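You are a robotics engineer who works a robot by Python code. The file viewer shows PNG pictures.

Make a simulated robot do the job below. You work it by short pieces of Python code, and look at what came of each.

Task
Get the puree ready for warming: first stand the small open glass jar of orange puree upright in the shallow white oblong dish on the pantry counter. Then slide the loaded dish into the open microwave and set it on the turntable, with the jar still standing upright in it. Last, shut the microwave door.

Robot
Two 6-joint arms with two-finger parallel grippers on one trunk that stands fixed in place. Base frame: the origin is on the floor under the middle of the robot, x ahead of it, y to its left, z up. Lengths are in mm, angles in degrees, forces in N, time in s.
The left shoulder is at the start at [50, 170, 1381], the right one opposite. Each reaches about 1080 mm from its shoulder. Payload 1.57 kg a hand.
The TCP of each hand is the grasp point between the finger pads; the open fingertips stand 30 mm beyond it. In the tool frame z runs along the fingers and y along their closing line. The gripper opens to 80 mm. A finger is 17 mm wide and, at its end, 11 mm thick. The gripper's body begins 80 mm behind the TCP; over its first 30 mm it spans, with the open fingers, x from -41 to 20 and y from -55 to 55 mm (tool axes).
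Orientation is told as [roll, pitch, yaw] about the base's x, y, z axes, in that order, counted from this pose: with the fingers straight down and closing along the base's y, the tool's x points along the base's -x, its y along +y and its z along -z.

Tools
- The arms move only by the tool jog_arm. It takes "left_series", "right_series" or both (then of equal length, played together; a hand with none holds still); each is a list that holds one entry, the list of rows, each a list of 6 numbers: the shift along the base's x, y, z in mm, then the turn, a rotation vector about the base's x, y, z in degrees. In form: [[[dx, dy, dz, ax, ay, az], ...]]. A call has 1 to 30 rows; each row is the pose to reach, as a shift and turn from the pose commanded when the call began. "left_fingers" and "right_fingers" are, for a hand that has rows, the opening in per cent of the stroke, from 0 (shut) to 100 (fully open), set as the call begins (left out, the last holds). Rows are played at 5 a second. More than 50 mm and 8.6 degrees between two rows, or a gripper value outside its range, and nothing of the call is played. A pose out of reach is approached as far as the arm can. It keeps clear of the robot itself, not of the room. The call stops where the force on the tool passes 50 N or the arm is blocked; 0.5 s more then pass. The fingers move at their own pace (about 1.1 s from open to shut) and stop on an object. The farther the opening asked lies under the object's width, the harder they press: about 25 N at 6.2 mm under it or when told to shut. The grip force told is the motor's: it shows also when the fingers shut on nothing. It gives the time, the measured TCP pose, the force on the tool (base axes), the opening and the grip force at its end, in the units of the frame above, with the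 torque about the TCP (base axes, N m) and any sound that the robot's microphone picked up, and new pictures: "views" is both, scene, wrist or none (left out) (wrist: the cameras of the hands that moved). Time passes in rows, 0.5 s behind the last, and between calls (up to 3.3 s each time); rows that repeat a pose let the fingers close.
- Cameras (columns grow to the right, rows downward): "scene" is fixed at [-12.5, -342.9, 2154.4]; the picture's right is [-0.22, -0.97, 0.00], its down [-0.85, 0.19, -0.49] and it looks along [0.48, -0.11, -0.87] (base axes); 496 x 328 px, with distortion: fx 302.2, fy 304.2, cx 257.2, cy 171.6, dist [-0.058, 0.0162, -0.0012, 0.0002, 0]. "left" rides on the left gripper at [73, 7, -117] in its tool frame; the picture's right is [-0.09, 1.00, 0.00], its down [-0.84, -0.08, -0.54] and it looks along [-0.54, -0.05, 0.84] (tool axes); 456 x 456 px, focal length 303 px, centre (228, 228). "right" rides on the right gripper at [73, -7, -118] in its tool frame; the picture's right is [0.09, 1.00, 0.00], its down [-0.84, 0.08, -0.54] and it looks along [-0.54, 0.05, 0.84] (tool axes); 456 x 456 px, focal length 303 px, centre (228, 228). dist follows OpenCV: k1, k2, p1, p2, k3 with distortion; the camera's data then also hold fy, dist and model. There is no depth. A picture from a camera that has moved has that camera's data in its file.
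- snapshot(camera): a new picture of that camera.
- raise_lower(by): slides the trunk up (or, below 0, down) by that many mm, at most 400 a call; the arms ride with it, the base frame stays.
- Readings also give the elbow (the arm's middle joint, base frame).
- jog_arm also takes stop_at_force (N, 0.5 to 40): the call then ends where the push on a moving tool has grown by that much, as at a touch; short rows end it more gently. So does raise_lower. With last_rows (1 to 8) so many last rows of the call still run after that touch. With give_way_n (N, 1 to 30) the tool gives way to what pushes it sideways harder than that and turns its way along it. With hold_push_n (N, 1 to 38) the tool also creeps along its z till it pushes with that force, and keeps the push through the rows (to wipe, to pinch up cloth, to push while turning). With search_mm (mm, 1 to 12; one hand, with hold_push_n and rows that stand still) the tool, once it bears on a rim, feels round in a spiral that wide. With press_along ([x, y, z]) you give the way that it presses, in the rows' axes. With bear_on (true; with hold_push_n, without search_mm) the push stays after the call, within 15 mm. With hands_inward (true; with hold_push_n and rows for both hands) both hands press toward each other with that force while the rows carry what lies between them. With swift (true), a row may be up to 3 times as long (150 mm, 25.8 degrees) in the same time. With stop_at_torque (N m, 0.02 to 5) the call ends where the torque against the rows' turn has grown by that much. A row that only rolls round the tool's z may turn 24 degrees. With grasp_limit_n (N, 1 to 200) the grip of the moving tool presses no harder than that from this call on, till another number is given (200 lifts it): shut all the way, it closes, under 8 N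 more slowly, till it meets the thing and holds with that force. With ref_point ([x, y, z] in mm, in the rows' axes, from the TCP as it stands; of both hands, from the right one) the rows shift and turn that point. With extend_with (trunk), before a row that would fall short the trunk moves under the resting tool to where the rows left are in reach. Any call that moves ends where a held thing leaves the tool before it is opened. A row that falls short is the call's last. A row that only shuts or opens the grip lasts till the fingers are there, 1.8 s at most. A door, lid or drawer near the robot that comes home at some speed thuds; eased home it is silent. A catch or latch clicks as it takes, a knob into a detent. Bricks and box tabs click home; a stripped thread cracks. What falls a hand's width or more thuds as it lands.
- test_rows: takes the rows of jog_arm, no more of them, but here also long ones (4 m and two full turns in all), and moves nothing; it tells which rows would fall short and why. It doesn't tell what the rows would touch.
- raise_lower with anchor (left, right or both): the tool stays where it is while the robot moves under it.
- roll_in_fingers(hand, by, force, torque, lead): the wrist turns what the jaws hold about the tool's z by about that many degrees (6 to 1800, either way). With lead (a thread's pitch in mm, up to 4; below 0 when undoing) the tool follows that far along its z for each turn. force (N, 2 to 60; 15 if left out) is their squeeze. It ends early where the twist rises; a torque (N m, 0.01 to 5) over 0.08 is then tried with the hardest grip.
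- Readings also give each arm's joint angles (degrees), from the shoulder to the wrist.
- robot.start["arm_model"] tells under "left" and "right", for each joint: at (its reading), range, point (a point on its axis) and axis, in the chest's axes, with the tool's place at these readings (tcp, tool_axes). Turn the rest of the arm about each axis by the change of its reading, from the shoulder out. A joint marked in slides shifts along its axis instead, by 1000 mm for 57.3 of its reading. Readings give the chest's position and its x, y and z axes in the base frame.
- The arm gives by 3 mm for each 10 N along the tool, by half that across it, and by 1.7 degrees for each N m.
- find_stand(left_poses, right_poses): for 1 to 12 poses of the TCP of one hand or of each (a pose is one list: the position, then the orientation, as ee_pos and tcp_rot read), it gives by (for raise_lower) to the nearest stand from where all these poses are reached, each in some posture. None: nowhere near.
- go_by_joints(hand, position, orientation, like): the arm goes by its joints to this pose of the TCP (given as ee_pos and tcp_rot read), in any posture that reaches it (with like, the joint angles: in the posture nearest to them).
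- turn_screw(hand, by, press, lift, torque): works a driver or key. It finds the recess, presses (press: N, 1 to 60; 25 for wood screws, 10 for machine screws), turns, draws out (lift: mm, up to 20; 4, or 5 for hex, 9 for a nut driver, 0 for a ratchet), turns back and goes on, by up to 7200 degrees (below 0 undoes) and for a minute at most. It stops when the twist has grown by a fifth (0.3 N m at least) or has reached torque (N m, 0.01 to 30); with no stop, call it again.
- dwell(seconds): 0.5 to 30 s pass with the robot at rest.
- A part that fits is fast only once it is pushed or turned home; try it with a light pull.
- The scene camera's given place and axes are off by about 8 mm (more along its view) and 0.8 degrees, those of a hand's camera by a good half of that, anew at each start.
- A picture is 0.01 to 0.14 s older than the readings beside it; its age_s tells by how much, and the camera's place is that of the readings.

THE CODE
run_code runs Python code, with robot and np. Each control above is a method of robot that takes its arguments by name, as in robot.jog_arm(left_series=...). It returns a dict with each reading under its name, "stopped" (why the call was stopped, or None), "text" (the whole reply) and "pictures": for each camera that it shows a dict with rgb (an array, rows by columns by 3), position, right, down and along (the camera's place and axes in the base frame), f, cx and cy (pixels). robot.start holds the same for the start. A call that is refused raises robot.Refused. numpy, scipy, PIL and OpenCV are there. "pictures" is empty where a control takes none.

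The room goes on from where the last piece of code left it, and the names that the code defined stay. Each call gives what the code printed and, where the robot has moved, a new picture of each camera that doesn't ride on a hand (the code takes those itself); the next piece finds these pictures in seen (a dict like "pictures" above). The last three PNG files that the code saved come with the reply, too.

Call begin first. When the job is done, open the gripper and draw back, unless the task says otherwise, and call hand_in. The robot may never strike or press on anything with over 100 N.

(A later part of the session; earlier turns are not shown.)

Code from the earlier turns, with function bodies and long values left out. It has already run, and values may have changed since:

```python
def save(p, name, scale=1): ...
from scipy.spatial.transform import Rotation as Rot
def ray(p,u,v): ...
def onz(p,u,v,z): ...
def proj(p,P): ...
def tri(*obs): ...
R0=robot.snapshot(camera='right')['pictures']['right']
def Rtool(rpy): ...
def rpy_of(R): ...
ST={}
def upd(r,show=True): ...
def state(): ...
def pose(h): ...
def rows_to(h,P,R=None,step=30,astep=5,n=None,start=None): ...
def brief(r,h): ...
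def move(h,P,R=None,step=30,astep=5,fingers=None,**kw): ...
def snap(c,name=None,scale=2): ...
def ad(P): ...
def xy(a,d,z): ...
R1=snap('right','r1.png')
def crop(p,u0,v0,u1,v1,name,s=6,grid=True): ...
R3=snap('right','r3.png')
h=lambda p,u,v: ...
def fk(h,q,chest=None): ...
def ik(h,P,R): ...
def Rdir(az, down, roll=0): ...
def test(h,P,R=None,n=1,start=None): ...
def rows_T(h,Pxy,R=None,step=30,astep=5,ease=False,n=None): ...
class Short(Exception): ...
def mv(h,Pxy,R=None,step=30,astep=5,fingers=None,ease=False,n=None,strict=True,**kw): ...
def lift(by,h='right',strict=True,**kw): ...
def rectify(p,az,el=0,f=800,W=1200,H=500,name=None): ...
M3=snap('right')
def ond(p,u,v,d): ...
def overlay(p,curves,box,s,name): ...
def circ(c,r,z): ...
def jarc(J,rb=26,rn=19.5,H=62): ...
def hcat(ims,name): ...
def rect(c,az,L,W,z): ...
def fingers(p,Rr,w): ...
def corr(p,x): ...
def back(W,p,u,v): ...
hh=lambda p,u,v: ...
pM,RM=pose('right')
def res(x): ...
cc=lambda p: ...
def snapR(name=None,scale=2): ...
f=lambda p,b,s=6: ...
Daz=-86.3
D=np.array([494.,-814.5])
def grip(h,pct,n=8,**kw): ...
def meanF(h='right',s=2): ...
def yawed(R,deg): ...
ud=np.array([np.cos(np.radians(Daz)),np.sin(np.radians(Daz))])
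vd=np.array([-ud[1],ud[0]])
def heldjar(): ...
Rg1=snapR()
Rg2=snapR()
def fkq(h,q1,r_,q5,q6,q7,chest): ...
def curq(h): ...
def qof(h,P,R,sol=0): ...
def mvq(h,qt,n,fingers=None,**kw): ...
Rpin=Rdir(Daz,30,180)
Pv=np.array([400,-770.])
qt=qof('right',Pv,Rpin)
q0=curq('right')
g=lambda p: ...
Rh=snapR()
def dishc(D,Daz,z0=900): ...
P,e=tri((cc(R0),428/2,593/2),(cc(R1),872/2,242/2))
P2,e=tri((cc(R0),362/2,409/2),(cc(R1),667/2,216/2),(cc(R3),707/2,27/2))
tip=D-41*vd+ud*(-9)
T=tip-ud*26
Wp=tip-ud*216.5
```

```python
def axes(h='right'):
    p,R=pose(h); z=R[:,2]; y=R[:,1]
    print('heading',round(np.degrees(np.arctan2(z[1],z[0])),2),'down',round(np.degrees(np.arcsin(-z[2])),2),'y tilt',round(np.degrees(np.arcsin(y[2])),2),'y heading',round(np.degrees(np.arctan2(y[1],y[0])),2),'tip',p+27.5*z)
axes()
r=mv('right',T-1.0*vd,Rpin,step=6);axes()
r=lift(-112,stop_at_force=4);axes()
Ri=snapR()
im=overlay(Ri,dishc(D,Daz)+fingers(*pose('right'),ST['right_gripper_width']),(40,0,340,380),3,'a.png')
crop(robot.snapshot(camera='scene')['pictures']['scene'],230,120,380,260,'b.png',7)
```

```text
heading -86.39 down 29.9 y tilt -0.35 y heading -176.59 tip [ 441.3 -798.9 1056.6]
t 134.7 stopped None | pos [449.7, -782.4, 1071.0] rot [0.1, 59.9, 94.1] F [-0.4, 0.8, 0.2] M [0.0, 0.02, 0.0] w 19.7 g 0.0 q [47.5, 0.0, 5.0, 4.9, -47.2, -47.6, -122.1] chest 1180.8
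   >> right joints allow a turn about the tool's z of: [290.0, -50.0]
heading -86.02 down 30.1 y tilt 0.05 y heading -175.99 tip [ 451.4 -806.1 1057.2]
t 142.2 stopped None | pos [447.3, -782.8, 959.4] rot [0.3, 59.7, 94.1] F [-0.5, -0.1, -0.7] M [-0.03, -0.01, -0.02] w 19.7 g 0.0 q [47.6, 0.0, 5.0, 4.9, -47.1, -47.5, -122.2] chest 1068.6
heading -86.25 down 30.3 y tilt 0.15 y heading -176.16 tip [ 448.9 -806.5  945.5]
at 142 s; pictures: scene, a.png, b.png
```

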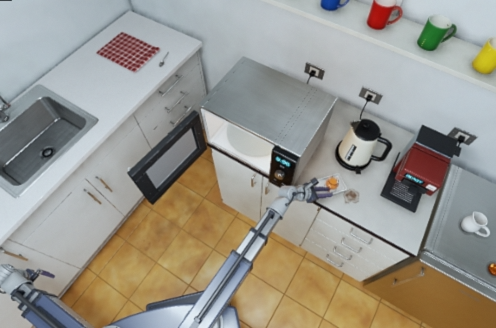

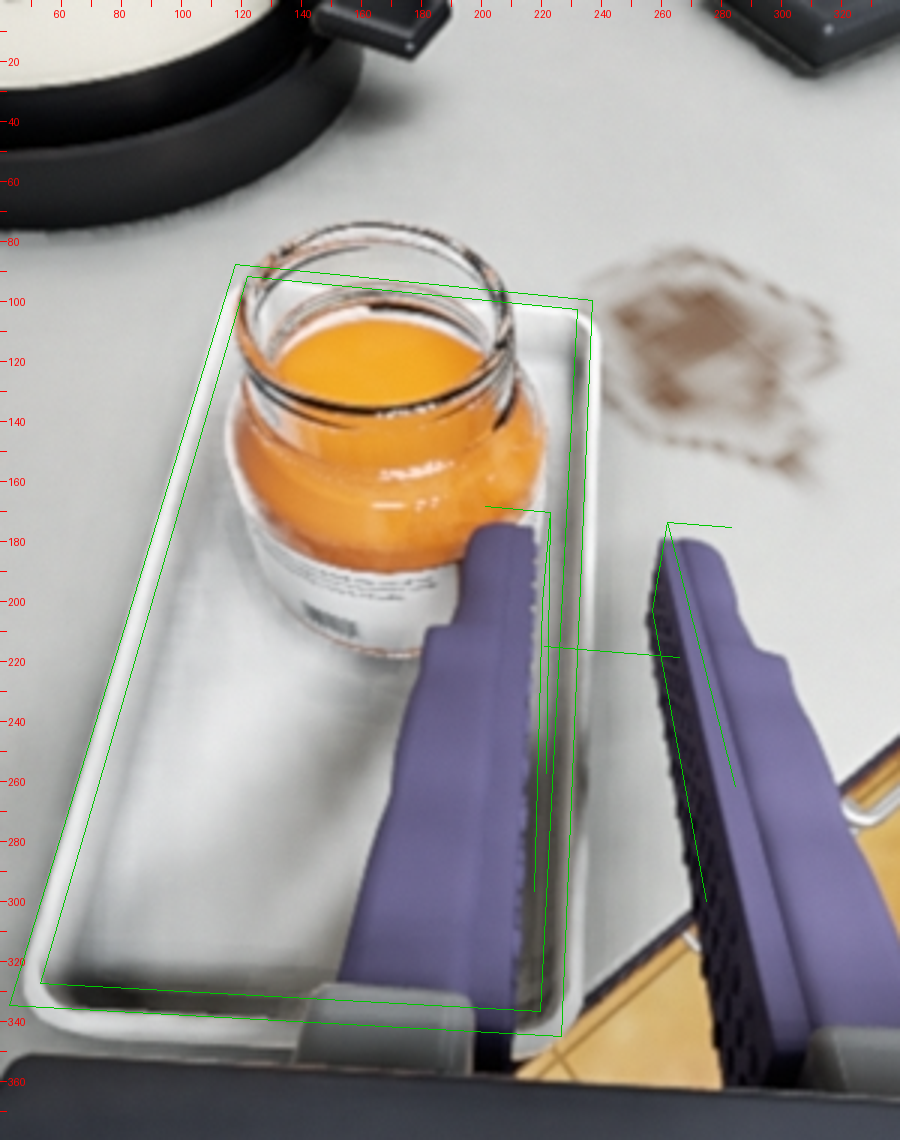

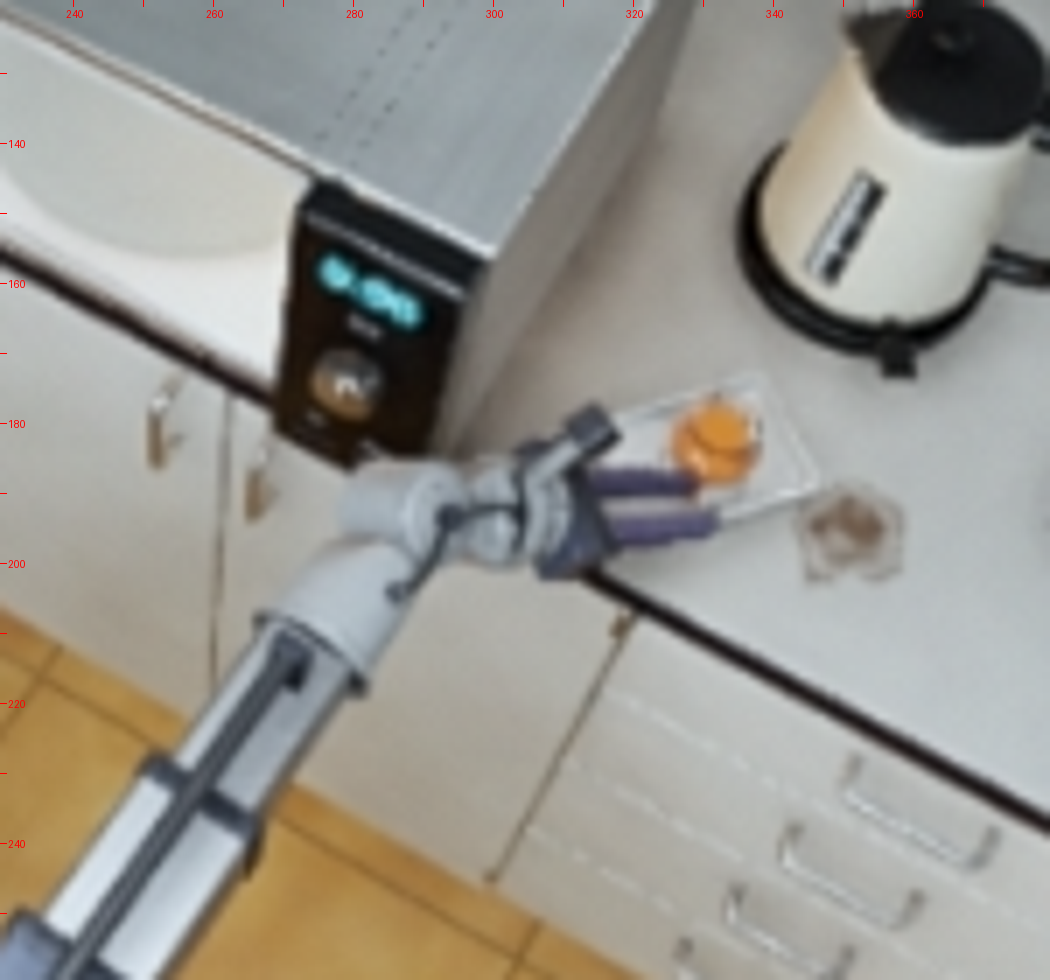

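```python
def tcp_from_cam(q):
    # q: corrected camera -> TCP pose consistent with it
    Rc=np.array([q['right'],q['down'],q['along']]).T
    R=Rc@RcT.T
    return q['position']-R@camT,R
qM=cc(M3); camT=RM.T@(qM['position']-pM); RcT=RM.T@np.array([qM['right'],qM['down'],qM['along']]).T
print(camT)
def rimscan(q,vs,u0,u1):
    g=np.asarray(q['rgb']).astype(float).mean(2); out=[]
    for v in vs:
        row=g[v-1:v+2,u0:u1].mean(0); print(v,row.astype(int))
rimscan(Ri,[130,160,200,240,280,320],222,246)
pt,Rt=tcp_from_cam(Ri);print(pt,pose('right')[0])
def loc(P,pt,Rt):
    z=Rt[:,2].copy();z[2]=0;z/=np.linalg.norm(z);l=np.array([-z[1],z[0],0]);tip=pt+27.5*Rt[:,2]
    return np.array([(P-tip)@z,(P-tip)@l,P[2]])
for uv in [(237,125),(236.5,160),(235.5,200),(233.5,260),(231,320),(88,215),(52,320),(110,130),(100,343),(160,75),(165,137)]:
    print(uv,loc(onz(Ri,*uv,921 if uv[0] not in(160,165) else 970.5),pt,Rt))
```

```text
[  68.7  -11.7 -113.1]
130 [216 216 215 211 205 197 182 157 130 115 114 131 155 182 222 245 250 231 173 148 156 164 171 178]
160 [184 177 178 172 166 158 148 139 131 130 136 145 156 202 235 244 231 201 192 194 193 194 195 197]
200 [168 161 153 144 132 124 120 121 128 143 154 158 179 206 218 206 170 159 161 160 158 162 169 171]
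240 [119 108  98  95  94  95 100 116 135 136 125 137 151 152 144 147 151 151 151 150 148 152 158 161]
280 [ 66  67  70  74  90 104 123 140 136 128 136 154 167 166 150 144 144 146 148 150 152 156 157 158]
320 [ 54  56  70  93 115 132 145 164 189 204 205 196 176 156 153 154 155 157 159 163 169 171 178 188]
[ 449.3 -781.4  958.1] [ 447.3 -782.8  959.4]
(237, 125) [ 71.3  -0.4 921. ]
(236.5, 160) [ 40.7  -1.  921. ]
(235.5, 200) [ 10.4  -1.4 921. ]
(233.5, 260) [-27.9  -1.6 921. ]
(231, 320) [-59.5  -1.5 921. ]
(88, 215) [ -7.5  80.6 921. ]
(52, 320) [-64.5  83.1 921. ]
(110, 130) [ 56.   82.4 921. ]
(100, 343) [-73.4  58.8 921. ]
(160, 75) [ 49.1  43.4 970.5]
(165, 137) [  8.8  35.4 970.5]
at 142 s; pictures: none, as the robot has not moved
```

```python
r=upd(robot.jog_arm(right_series=[[[float(x) for x in np.r_[-2*ud-1.0*vd,0,0,0,0]]]*4],right_fingers=16),False);brief(r,'right');axes()
r=lift(-25,stop_at_force=3);axes()
Rj=snapR()
r=lift(-12,strict=False,stop_at_force=3);axes()
meanF()
Rk=snapR()
hcat([crop(Rj,100,60,320,380,None,3),crop(Rk,100,60,320,380,None,3)],'a.png')
```

```text
t 143.1 stopped None | pos [448.1, -781.1, 956.9] rot [0.3, 59.7, 94.1] F [-0.2, -0.5, -0.3] M [-0.01, -0.03, 0.02] w 12.8 g 0.0 q [47.5, 0.0, 4.9, 4.8, -47.1, -47.6, -122.2] chest 1069.5
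   >> right joints allow a turn about the tool's z of: [290.0, -50.0]
heading -86.25 down 30.3 y tilt 0.15 y heading -176.16 tip [ 449.7 -804.8  943. ]
t 145.2 stopped None | pos [448.1, -779.5, 932.8] rot [0.3, 59.7, 94.2] F [0.8, 0.0, -1.1] M [0.0, -0.04, -0.03] w 12.8 g 0.0 q [47.5, 0.0, 4.9, 4.8, -47.1, -47.6, -122.2] chest 1044.2
heading -86.15 down 30.3 y tilt 0.15 y heading -176.06 tip [ 449.7 -803.2  918.9]
t 146.5 stopped the force on the tool changed by as much as was asked; the commanded pose is now the measured one | pos [447.2, -780.7, 926.2] rot [0.1, 60.1, 94.0] F [0.2, 0.1, 0.0] M [-0.01, 0.0, 0.02] w 12.8 g 0.0 q [47.5, 0.0, 4.9, 4.8, -47.3, -47.5, -122.0] chest 1037.0
   >> stopped: the force on the tool changed by as much as was asked; the commanded pose is now the measured one
heading -86.12 down 29.9 y tilt 0.05 y heading -176.09 tip [ 448.8 -804.5  912.5]
mean F [0.6, -0.2, 0.7] M [0.0, -0.02, -0.01] pos [447.1, -780.4, 926.1] [0.2, 59.9, 94.0] w 12.8
at 149 s; pictures: scene, a.png
```

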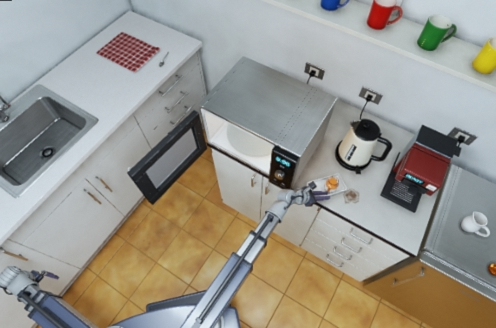

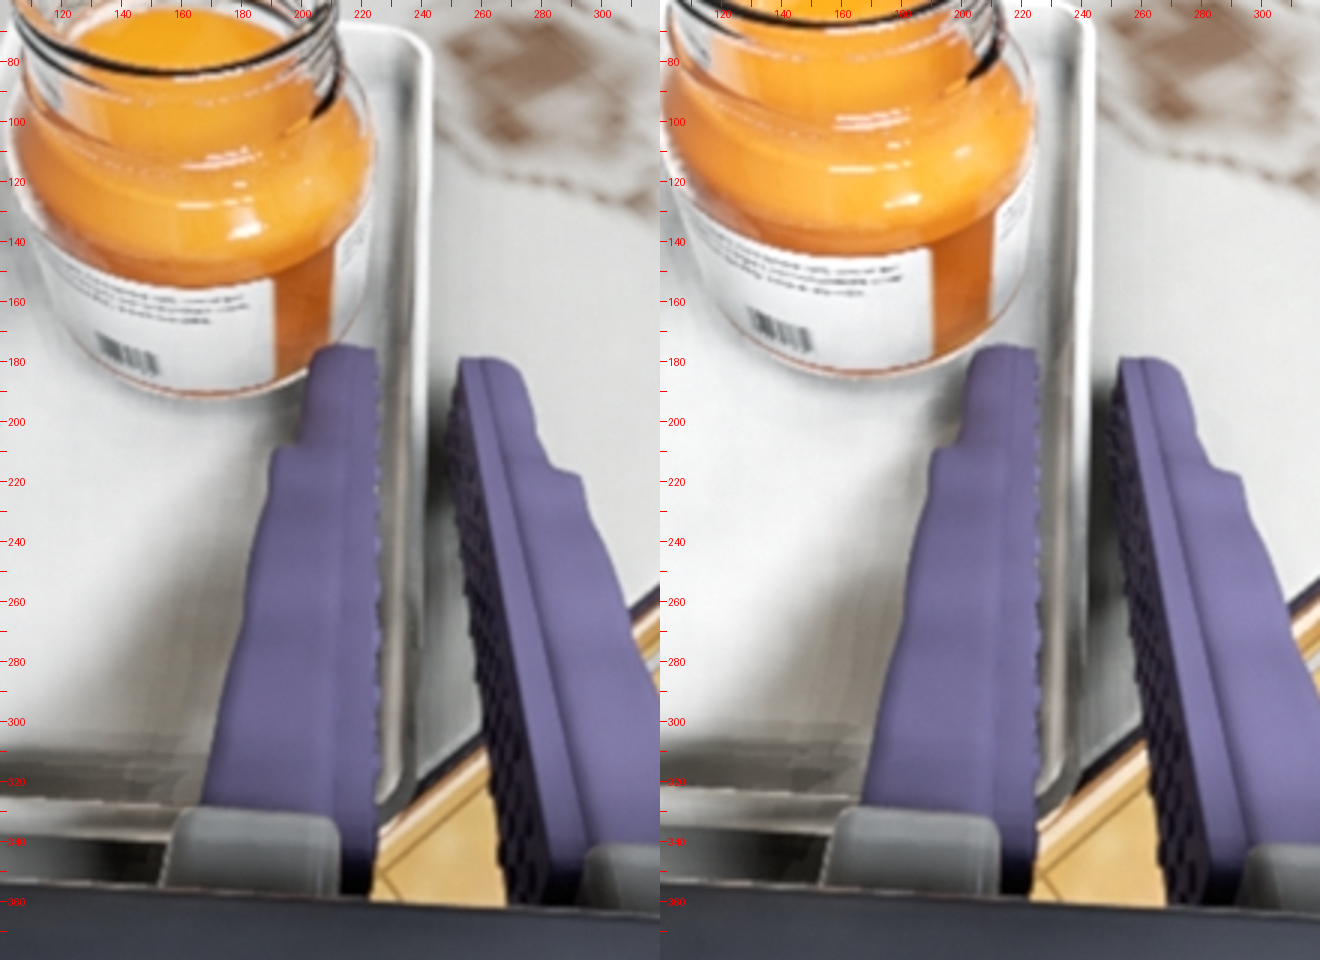

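```python
r=lift(1.8);axes()
r=grip('right',0,n=10,grasp_limit_n=200);axes()
meanF()
Rl=snapR(); Pl,Rl_=pose('right')
r=lift(8,strict=False,stop_at_force=12);axes()
meanF()
Rm=snapR()
hcat([crop(Rl,20,0,320,380,None,2),crop(Rm,20,0,320,380,None,2)],'a.png')
```

```text
t 149.1 stopped None | pos [446.5, -779.6, 927.4] rot [0.2, 59.9, 94.0] F [0.0, -0.7, -0.3] M [0.0, -0.02, 0.03] w 12.8 g 0.0 q [47.5, 0.0, 4.9, 4.8, -47.2, -47.6, -122.1] chest 1037.7
heading -86.23 down 30.1 y tilt 0.1 y heading -176.17 tip [ 448.1 -803.3  913.6]
t 151.7 stopped None | pos [446.4, -779.8, 927.5] rot [0.2, 59.9, 94.0] F [-0.4, -0.4, -0.3] M [-0.03, -0.02, -0.01] w 1.9 g 25.1 q [47.5, 0.0, 4.9, 4.8, -47.2, -47.5, -122.1] chest 1037.7
   >> right joints allow a turn about the tool's z of: [290.0, -50.0]
heading -86.23 down 30.1 y tilt 0.1 y heading -176.17 tip [ 448.  -803.5  913.7]
mean F [0.5, 0.7, 0.6] M [0.01, 0.02, -0.01] pos [446.4, -779.8, 927.5] [0.2, 59.9, 94.0] w 1.9
t 154.7 stopped None | pos [447.9, -779.4, 936.1] rot [0.6, 59.7, 94.3] F [-0.1, -0.1, -2.1] M [0.13, 0.08, 0.03] w 1.9 g 25.0 q [47.5, 0.0, 4.9, 4.8, -47.1, -47.8, -122.4] chest 1047.3
heading -86.39 down 30.3 y tilt 0.3 y heading -176.22 tip [ 449.4 -803.1  922.2]
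mean F [-0.4, -0.2, -2.0] M [0.13, 0.12, 0.01] pos [448.2, -779.1, 936.6] [0.3, 59.8, 94.1] w 1.9
at 157 s; pictures: scene, a.png
```

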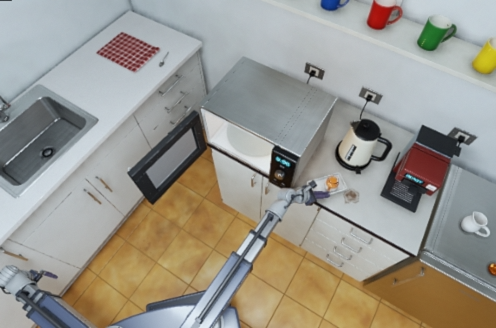

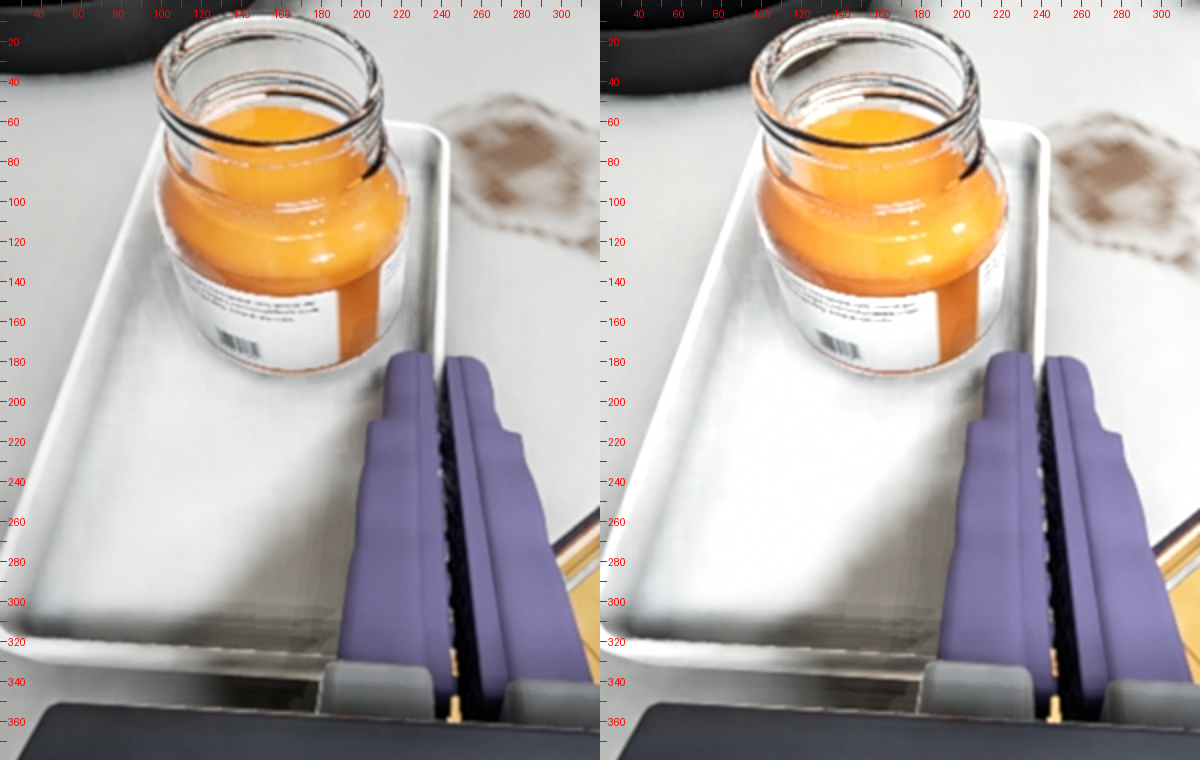

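```python
meanF(s=5)
Rn=snapR()
r=lift(20,stop_at_force=8)
Ro=snapR()
hcat([crop(Rl,20,0,320,380,None,2),crop(Rn,20,0,320,380,None,2),crop(Ro,20,0,320,380,None,2)],'a.png')
def tcp_of(W,psi):
    return xy(W[0]+190.5*np.sin(np.radians(psi)),W[1]+190.5*np.cos(np.radians(psi)),0)[:2]
def cur_Wpsi():
    p,R=pose('right'); W=ad(p-220*R[:,2]); z=ad(R[:,2]); return W[:2],np.degrees(np.arctan2(z[0],z[1]))
print(cur_Wpsi())
```

```text
mean F [-0.1, -0.3, -2.5] M [0.12, 0.11, 0.03] pos [448.2, -779.1, 936.6] [0.3, 59.8, 94.1] w 1.9
t 163.6 stopped None | pos [448.6, -780.5, 955.0] rot [0.3, 60.0, 94.0] F [0.0, -0.1, -1.4] M [0.15, 0.11, 0.02] w 1.9 g 25.4 q [47.4, 0.0, 4.9, 4.8, -47.4, -47.6, -122.0] chest 1064.0
(array([-108.8,  726.1]), np.float64(-41.346409106299646))
at 164 s; pictures: scene, a.png
```

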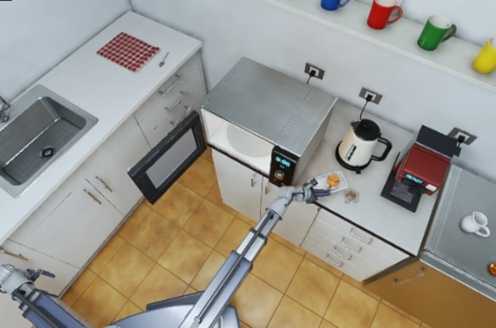

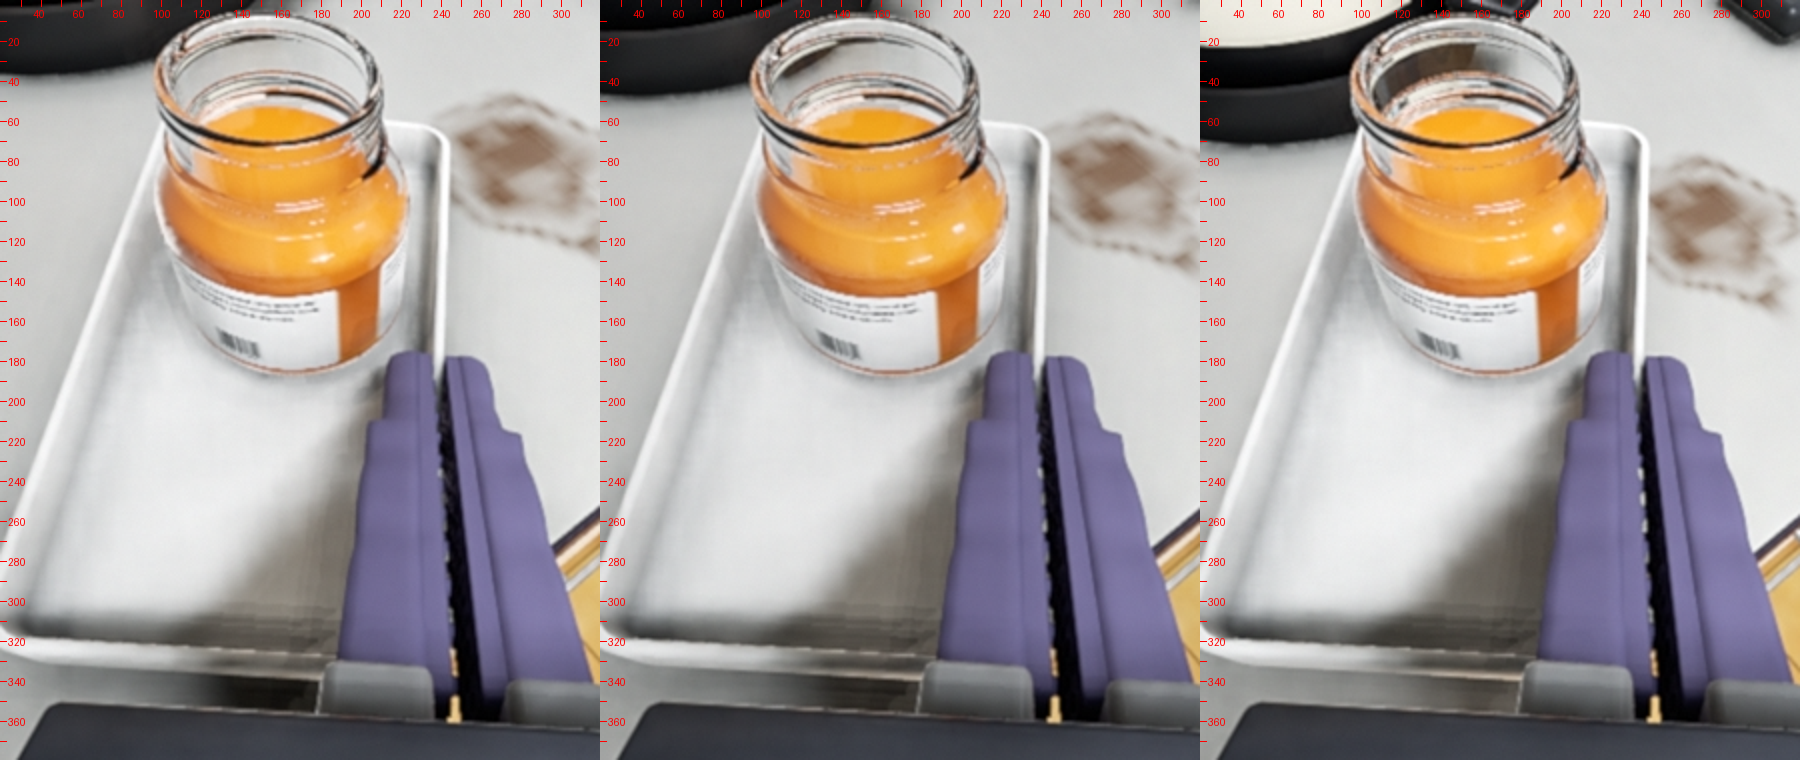

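```python
def dish_pts(W,psi):
    s,c=np.sin(np.radians(psi)),np.cos(np.radians(psi)); f=np.array([s,c]); l=np.array([c,-s])
    pts=[np.array(W)+f*a+l*b for a in np.linspace(143,312,12) for b in (-3,84)]+[np.array(W)+f*312+l*b for b in (20,40,60)]
    pts+= [np.array(W)+f*a+l*b for a in (75,120) for b in (-57,57)]
    return np.array(pts)
def clear(W,psi):
    P=dish_pts(W,psi)
    def box(a0,a1,d0,d1): return np.min(np.hypot(np.maximum(0,np.maximum(a0-P[:,0],P[:,0]-a1)),np.maximum(0,np.maximum(d0-P[:,1],P[:,1]-d1))))
    return round(box(-91,24,800,1200)),round(box(-63,-23,783,810)),round(box(370,460,430,1200))
def carry(wps,n=None,dry=False,**kw):
    W0,ps0=cur_Wpsi(); K=np.array([np.r_[W0,ps0]]+[list(w) for w in wps],float)
    seg=np.sqrt((np.diff(K[:,:2],axis=0)**2).sum(1)+(np.diff(K[:,2])*4)**2); S=np.r_[0,np.cumsum(seg)]
    if n is None: n=int(min(30,max(4,np.ceil(S[-1]/9))))
    rows=[];T0=tcp_of(W0,ps0);cl=[]
    for i in range(1,n+1):
        s=(1-np.cos(np.pi*i/n))/2*S[-1]; k=[np.interp(s,S,K[:,j]) for j in range(3)]
        rows.append([float(x) for x in np.r_[tcp_of(k[:2],k[2])-T0,0,0,0,k[2]-ps0]]); cl.append(clear(k[:2],k[2]))
    print('min clearance panel,knob,door',np.min(cl,0))
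    t=robot.test_rows(right_series=[rows])['text']
    if 'every row is in reach' not in t: raise Short(t)
    if dry: return
    r=upd(robot.jog_arm(right_series=[rows],**kw),False);brief(r,'right');axes();print(cur_Wpsi())
    if r['stopped'] or 'out of reach' in r['text']: raise Short(r['stopped'])
    return r
arc=lambda ph,r_=414:(-84.5+r_*np.sin(np.radians(ph)),155+r_*np.cos(np.radians(ph)))
for ph,ps in [(-5,-45),(0,-50),(7,-54),(15,-58),(25,-60),(35.5,-58),(35.5,-45),(35.5,-30),(35.5,-15),(35.5,0)]:
    W=arc(ph);print(ph,ps,np.round(W),clear(W,ps),qof('right',tcp_of(W,ps),Rdir(ps-45,30,180)))
r=carry([(*arc(-5),-45)])
r=lift(35,stop_at_force=8)
Rp_=snapR('a.png')
```

```text
-5 -45 [-121.  567.] (101, 114, 503) [  50.   413.8  -48.1  -48.4 -120.8]
0 -50 [-84. 569.] (89, 96, 475) [  45.   413.8  -53.   -56.2 -112.8]
7 -54 [-34. 566.] (72, 75, 431) [  38.   413.8  -56.6  -65.2 -105.5]
15 -58 [ 23. 555.] (64, 64, 381) [ 30.  413.8 -58.9 -75.3 -98.7]
25 -60 [ 90. 530.] (59, 59, 316) [ 20.  413.8 -59.9 -85.7 -92.5]
35.5 -58 [156. 492.] (71, 54, 247) [  9.5 413.8 -60.  -93.  -88.2]
35.5 -45 [156. 492.] (28, 21, 227) [  9.5 413.8 -59.7 -81.8 -94.8]
35.5 -30 [156. 492.] (21, 30, 202) [   9.5  413.8  -57.6  -69.  -102.8]
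35.5 -15 [156. 492.] (49, 95, 170) [   9.5  413.8  -53.2  -56.6 -112.4]
35.5 0 [156. 492.] (129, 176, 130) [   9.5  413.8  -45.2  -45.2 -125. ]
min clearance panel,knob,door [ 25  53 486]
t 168.3 stopped None | pos [315.2, -677.0, 957.0] rot [0.0, 60.0, 90.2] F [0.1, -0.9, -2.5] M [0.14, 0.11, 0.0] w 1.9 g 25.0 q [50.0, 0.0, 0.4, 0.3, -48.0, -48.2, -120.9] chest 1065.6
   >> right joints allow a turn about the tool's z of: [290.0, -50.0]
heading -89.8 down 30.0 y tilt -0.0 y heading -179.8 tip [ 315.3 -700.8  943.2]
(array([-121.6,  566.4]), np.float64(-44.80000000000001))
t 171.2 stopped None | pos [315.2, -676.7, 991.2] rot [-0.1, 59.9, 90.1] F [-0.2, 0.6, -2.5] M [0.12, 0.14, -0.01] w 1.9 g 25.0 q [50.0, 0.0, 0.4, 0.3, -47.8, -48.3, -121.1] chest 1102.0
at 171 s; pictures: scene, a.png
```

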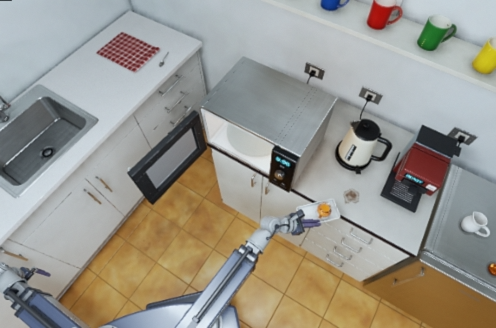

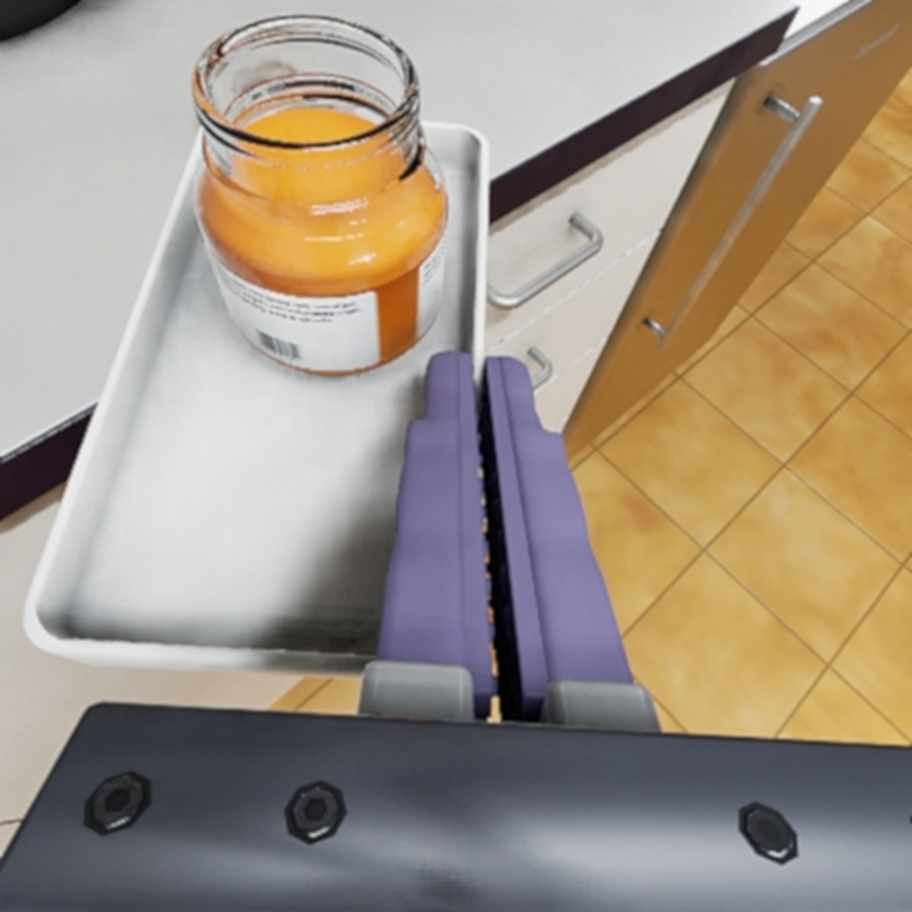

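```python
r=carry([(*arc(0),-50),(*arc(7),-54),(*arc(15),-58),(*arc(22),-60),(*arc(29),-60),(*arc(36),-57),(*arc(42),-50),(*arc(45),-42)])
Rq=snapR()
r=carry([(*arc(45),-28),(*arc(42),-15),(*arc(39),-6),(*arc(35.5),0)])
Rr_=snapR()
hcat([crop(Rq,0,0,456,380,None,2),crop(Rr_,0,0,456,380,None,2)],'a.png')
```

```text
min clearance panel,knob,door [ 58  50 170]
t 177.8 stopped None | pos [474.5, -359.3, 990.4] rot [0.0, 60.0, 92.9] F [-0.7, 0.8, -2.9] M [0.17, 0.11, -0.01] w 1.9 g 24.9 q [-0.1, 0.0, 0.5, 0.4, -59.9, -87.6, -91.3] chest 1100.6
   >> right joints allow a turn about the tool's z of: [260.0, -80.0]
heading -87.1 down 30.0 y tilt 0.0 y heading -177.1 tip [ 475.7 -383.1  976.6]
(array([209.2, 448.2]), np.float64(-42.099999999999994))
min clearance panel,knob,door [ 75  93 126]
t 182.5 stopped None | pos [591.8, -372.4, 990.9] rot [-0.2, 59.9, 135.0] F [-0.3, 0.5, -2.3] M [0.03, 0.21, 0.02] w 1.9 g 24.8 q [9.6, 0.0, 0.4, 0.3, -44.8, -45.0, -125.3] chest 1100.6
   >> right joints allow a turn about the tool's z of: [290.0, -40.0]
heading -44.77 down 30.1 y tilt -0.1 y heading -134.83 tip [ 608.7 -389.2  977.1]
(array([154.4, 491.5]), np.float64(0.23117308980340437))
at 183 s; pictures: scene, a.png
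```

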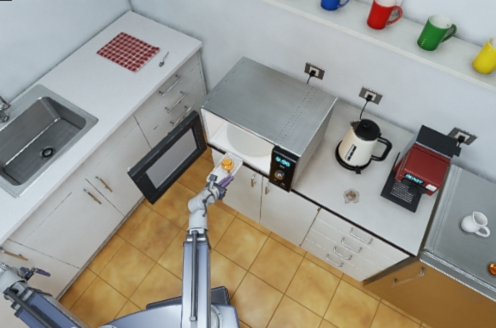

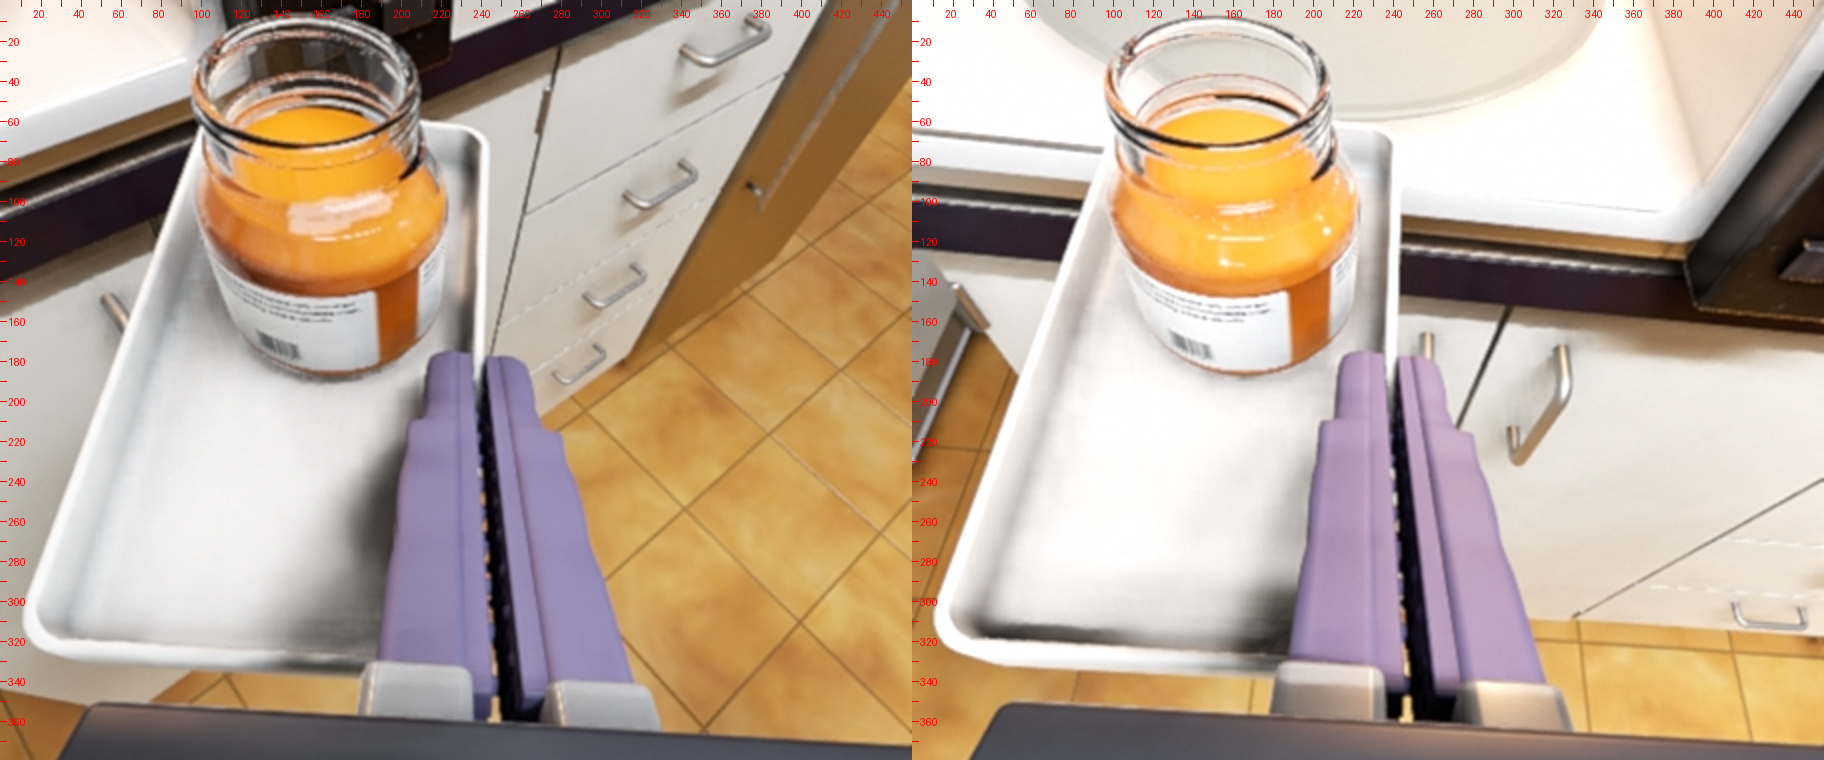

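```python
Wl=xy(503,140,0)[:2]; Rl2=Rdir(-70,33)
qt=qof('left',Wl+220*Rl2[:2,2],Rl2); print(curq('left'),qt)
q0=curq('left')
for s in np.linspace(0,1,5):
    p,R=fkq('left',*(q0+(qt-q0)*s),ST['chest position'][2]); print(ad(p),ad(p-220*R[:,2]))
r=mvq('left',qt,24)
L1=snap('left')
VL=rectify(L1,-70,5,f=1200,W=1200,H=800,name='a.png');print(ad(L1['position']))
```

```text
[ 45.9 446.1   0.1 -89.9  -0.9] [ 12.  413.7  56.7 -83.3 -85.6]
[602.4 -92.1 880.6] [ 602.   -92.5 1100.6]
[589.7  26.8 887.5] [ 590.2  -27.7 1100.6]
[552.9 137.4 907.4] [ 569.2   33.4 1100.6]
[496.  232.6 939.2] [ 539.8   89.7 1100.6]
[425.1 307.2 980.6] [ 503.   140.  1100.6]
t 187.8 stopped None | pos [518.1, 84.9, 980.2] rot [0.0, -57.0, -69.7] F [0.1, -0.2, -0.2] M [-0.02, -0.02, -0.02] w 80.0 g 0.1 q [12.1, 0.0, 0.1, 0.6, 56.7, -83.2, -85.6] chest 1100.6
   >> left joints allow a turn about the tool's z of: [80.0, -250.0]
[490.5 184.5 984.2]
at 188 s; pictures: scene, a.png
```

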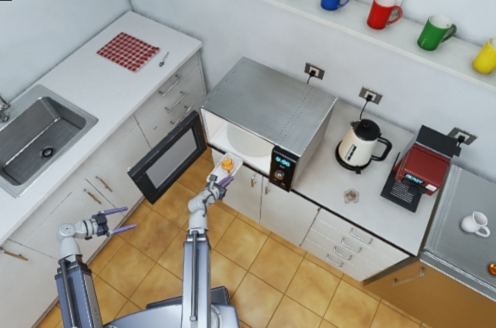

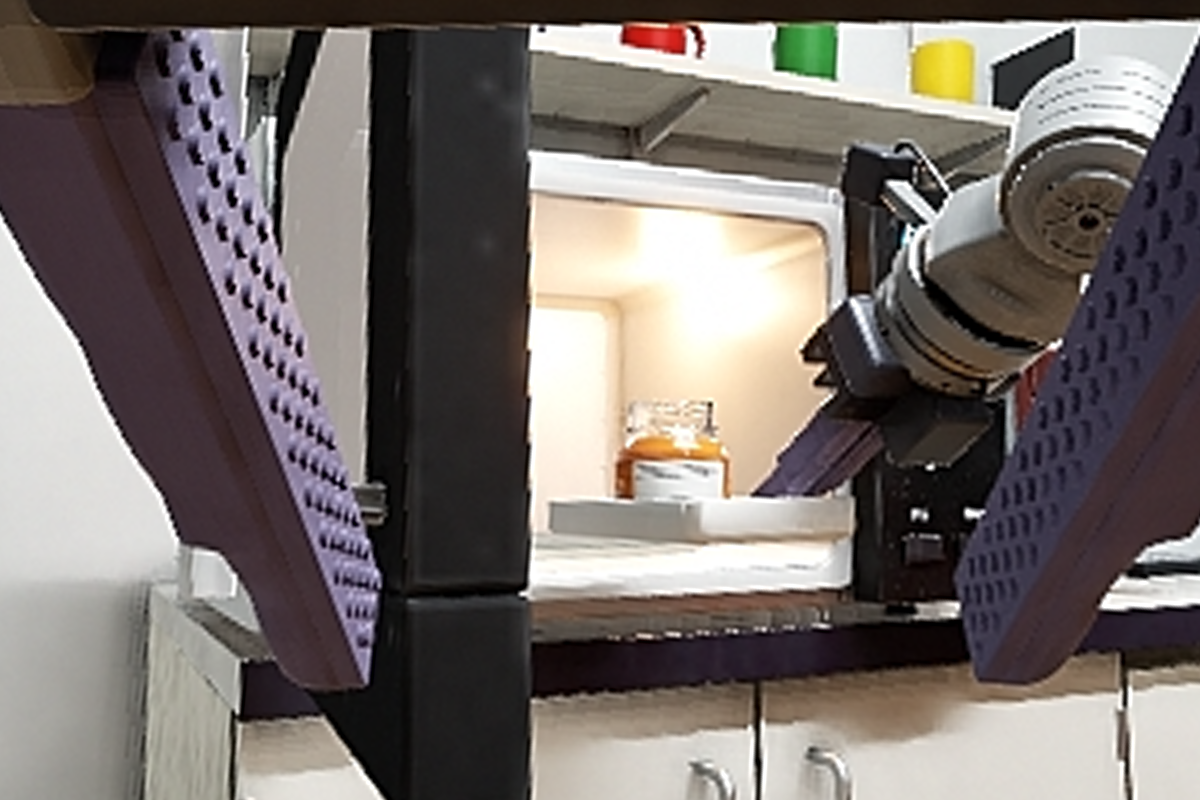

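```python
def at_range(p,u,v,P):
    o,d=ray(p,u,v); s=np.linalg.norm((np.array(P)-o)[:2])/np.linalg.norm(d[:2]); return ad(o+d*s)
p,R=pose('right')
print('cam top',at_range(VL,905,140,p+R@[80,-7,-135]),at_range(VL,850,146,p+R@[80,-7,-118]),'ceil',ond(VL,700,210,840),'sill',ond(VL,700,568,840))
print('dish near-left corner top/bottom',at_range(VL,690,500,xy(238,636,0)),at_range(VL,690,540,xy(238,636,0)),'far-left',at_range(VL,550,500,xy(238,800,0)),at_range(VL,550,531,xy(238,800,0)))
r=carry([(156,660,0)],stop_at_force=4)
L2=snap('left'); VL2=rectify(L2,-64,5,f=1500,W=1000,H=700,name='a.png')
Rs=snapR()
TT=xy(197.4,990,0)
overlay(Rs,[circ(TT,147,954),circ(TT,30,946)],(0,0,456,380),2,'b.png')
```

```text
cam top [ 150.3  596.1 1144.4] [ 161.9  620.1 1146.9] ceil [ 114.4  840.  1171.9] sill [116.3 840.  945.2]
dish near-left corner top/bottom [237.5 635.7 986.3] [237.6 635.8 969.3] far-left [234.6 798.6 986.9] [234.6 798.6 969.9]
min clearance panel,knob,door [ 78 122 130]
t 196.1 stopped None | pos [711.1, -491.0, 990.6] rot [0.2, 60.1, 135.2] F [-0.2, -0.2, -2.9] M [0.03, 0.16, -0.01] w 1.9 g 25.2 q [19.5, 0.0, 4.6, 4.5, -36.7, -38.5, -136.4] chest 1100.6
   >> right joints allow a turn about the tool's z of: [310.0, -30.0]
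heading -45.03 down 29.9 y tilt 0.1 y heading -134.97 tip [ 727.9 -507.9  976.9]
(array([155.7, 659.3]), np.float64(-0.030707672686542297))
at 196 s; pictures: scene, a.png, b.png
```

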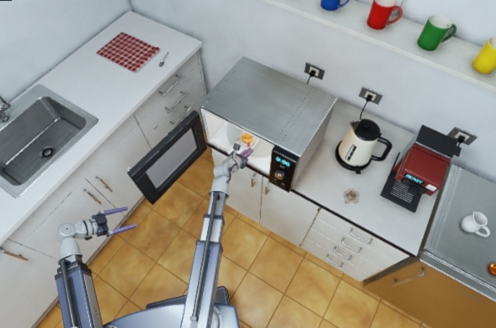

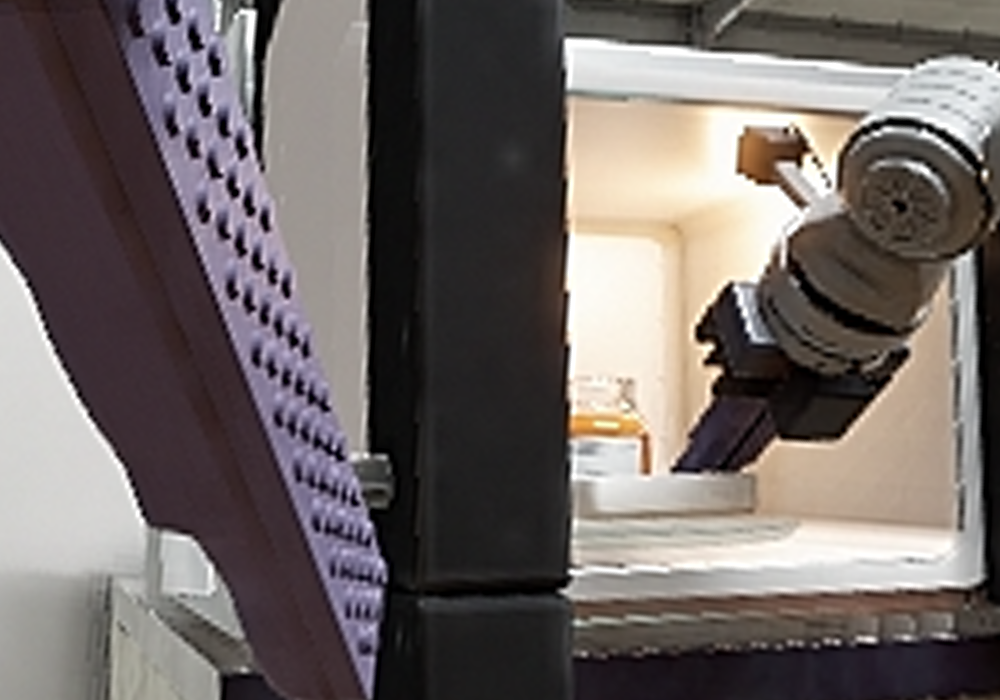

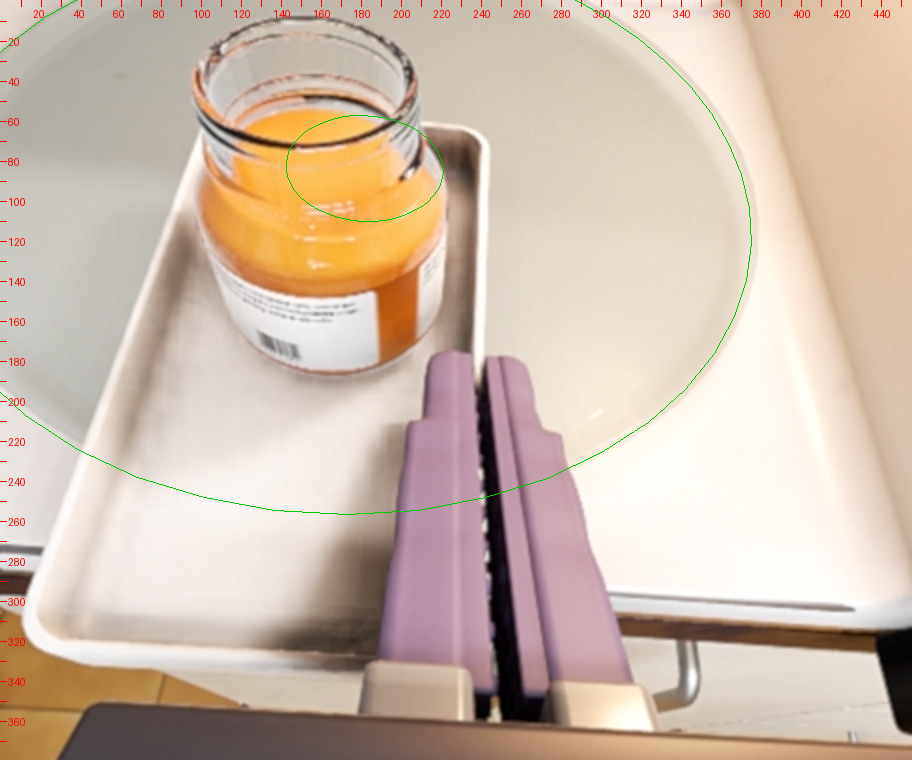

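```python
r=carry([(155.5,767,0)],stop_at_force=4)
Rt_=snapR()
i1=overlay(Rt_,[circ(xy(196.5,992,0),148,954)],(0,0,456,380),2,None)
r=lift(-10,strict=False,stop_at_force=3)
meanF()
L3=snap('left'); VL3=rectify(L3,-64,5,f=1500,W=1000,H=700,name='b.png')
Ru=snapR()
hcat([i1,crop(Ru,0,0,456,380,None,2)],'a.png')
```

```text
min clearance panel,knob,door [ 74 122 130]
t 201.0 stopped None | pos [787.2, -567.4, 990.3] rot [0.2, 60.1, 135.2] F [-0.1, 0.8, -2.9] M [0.04, 0.14, 0.02] w 1.9 g 24.5 q [23.5, 0.0, 7.4, 7.3, -32.4, -36.2, -141.9] chest 1100.6
   >> right joints allow a turn about the tool's z of: [310.0, -30.0]
heading -45.03 down 29.9 y tilt 0.1 y heading -134.97 tip [ 804.  -584.3  976.6]
(array([155.5, 767.1]), np.float64(-0.030707672686542297))
t 202.2 stopped None | pos [787.6, -567.2, 980.1] rot [0.0, 60.2, 135.1] F [-1.7, 0.3, -1.9] M [0.03, 0.18, 0.04] w 1.9 g 25.4 q [23.5, 0.0, 7.4, 7.3, -32.3, -36.1, -141.9] chest 1091.2
mean F [-0.3, 0.0, -1.2] M [0.02, 0.09, 0.02] pos [787.6, -567.2, 980.1] [0.0, 60.1, 135.2] w 1.9
at 204 s; pictures: scene, b.png, a.png
```

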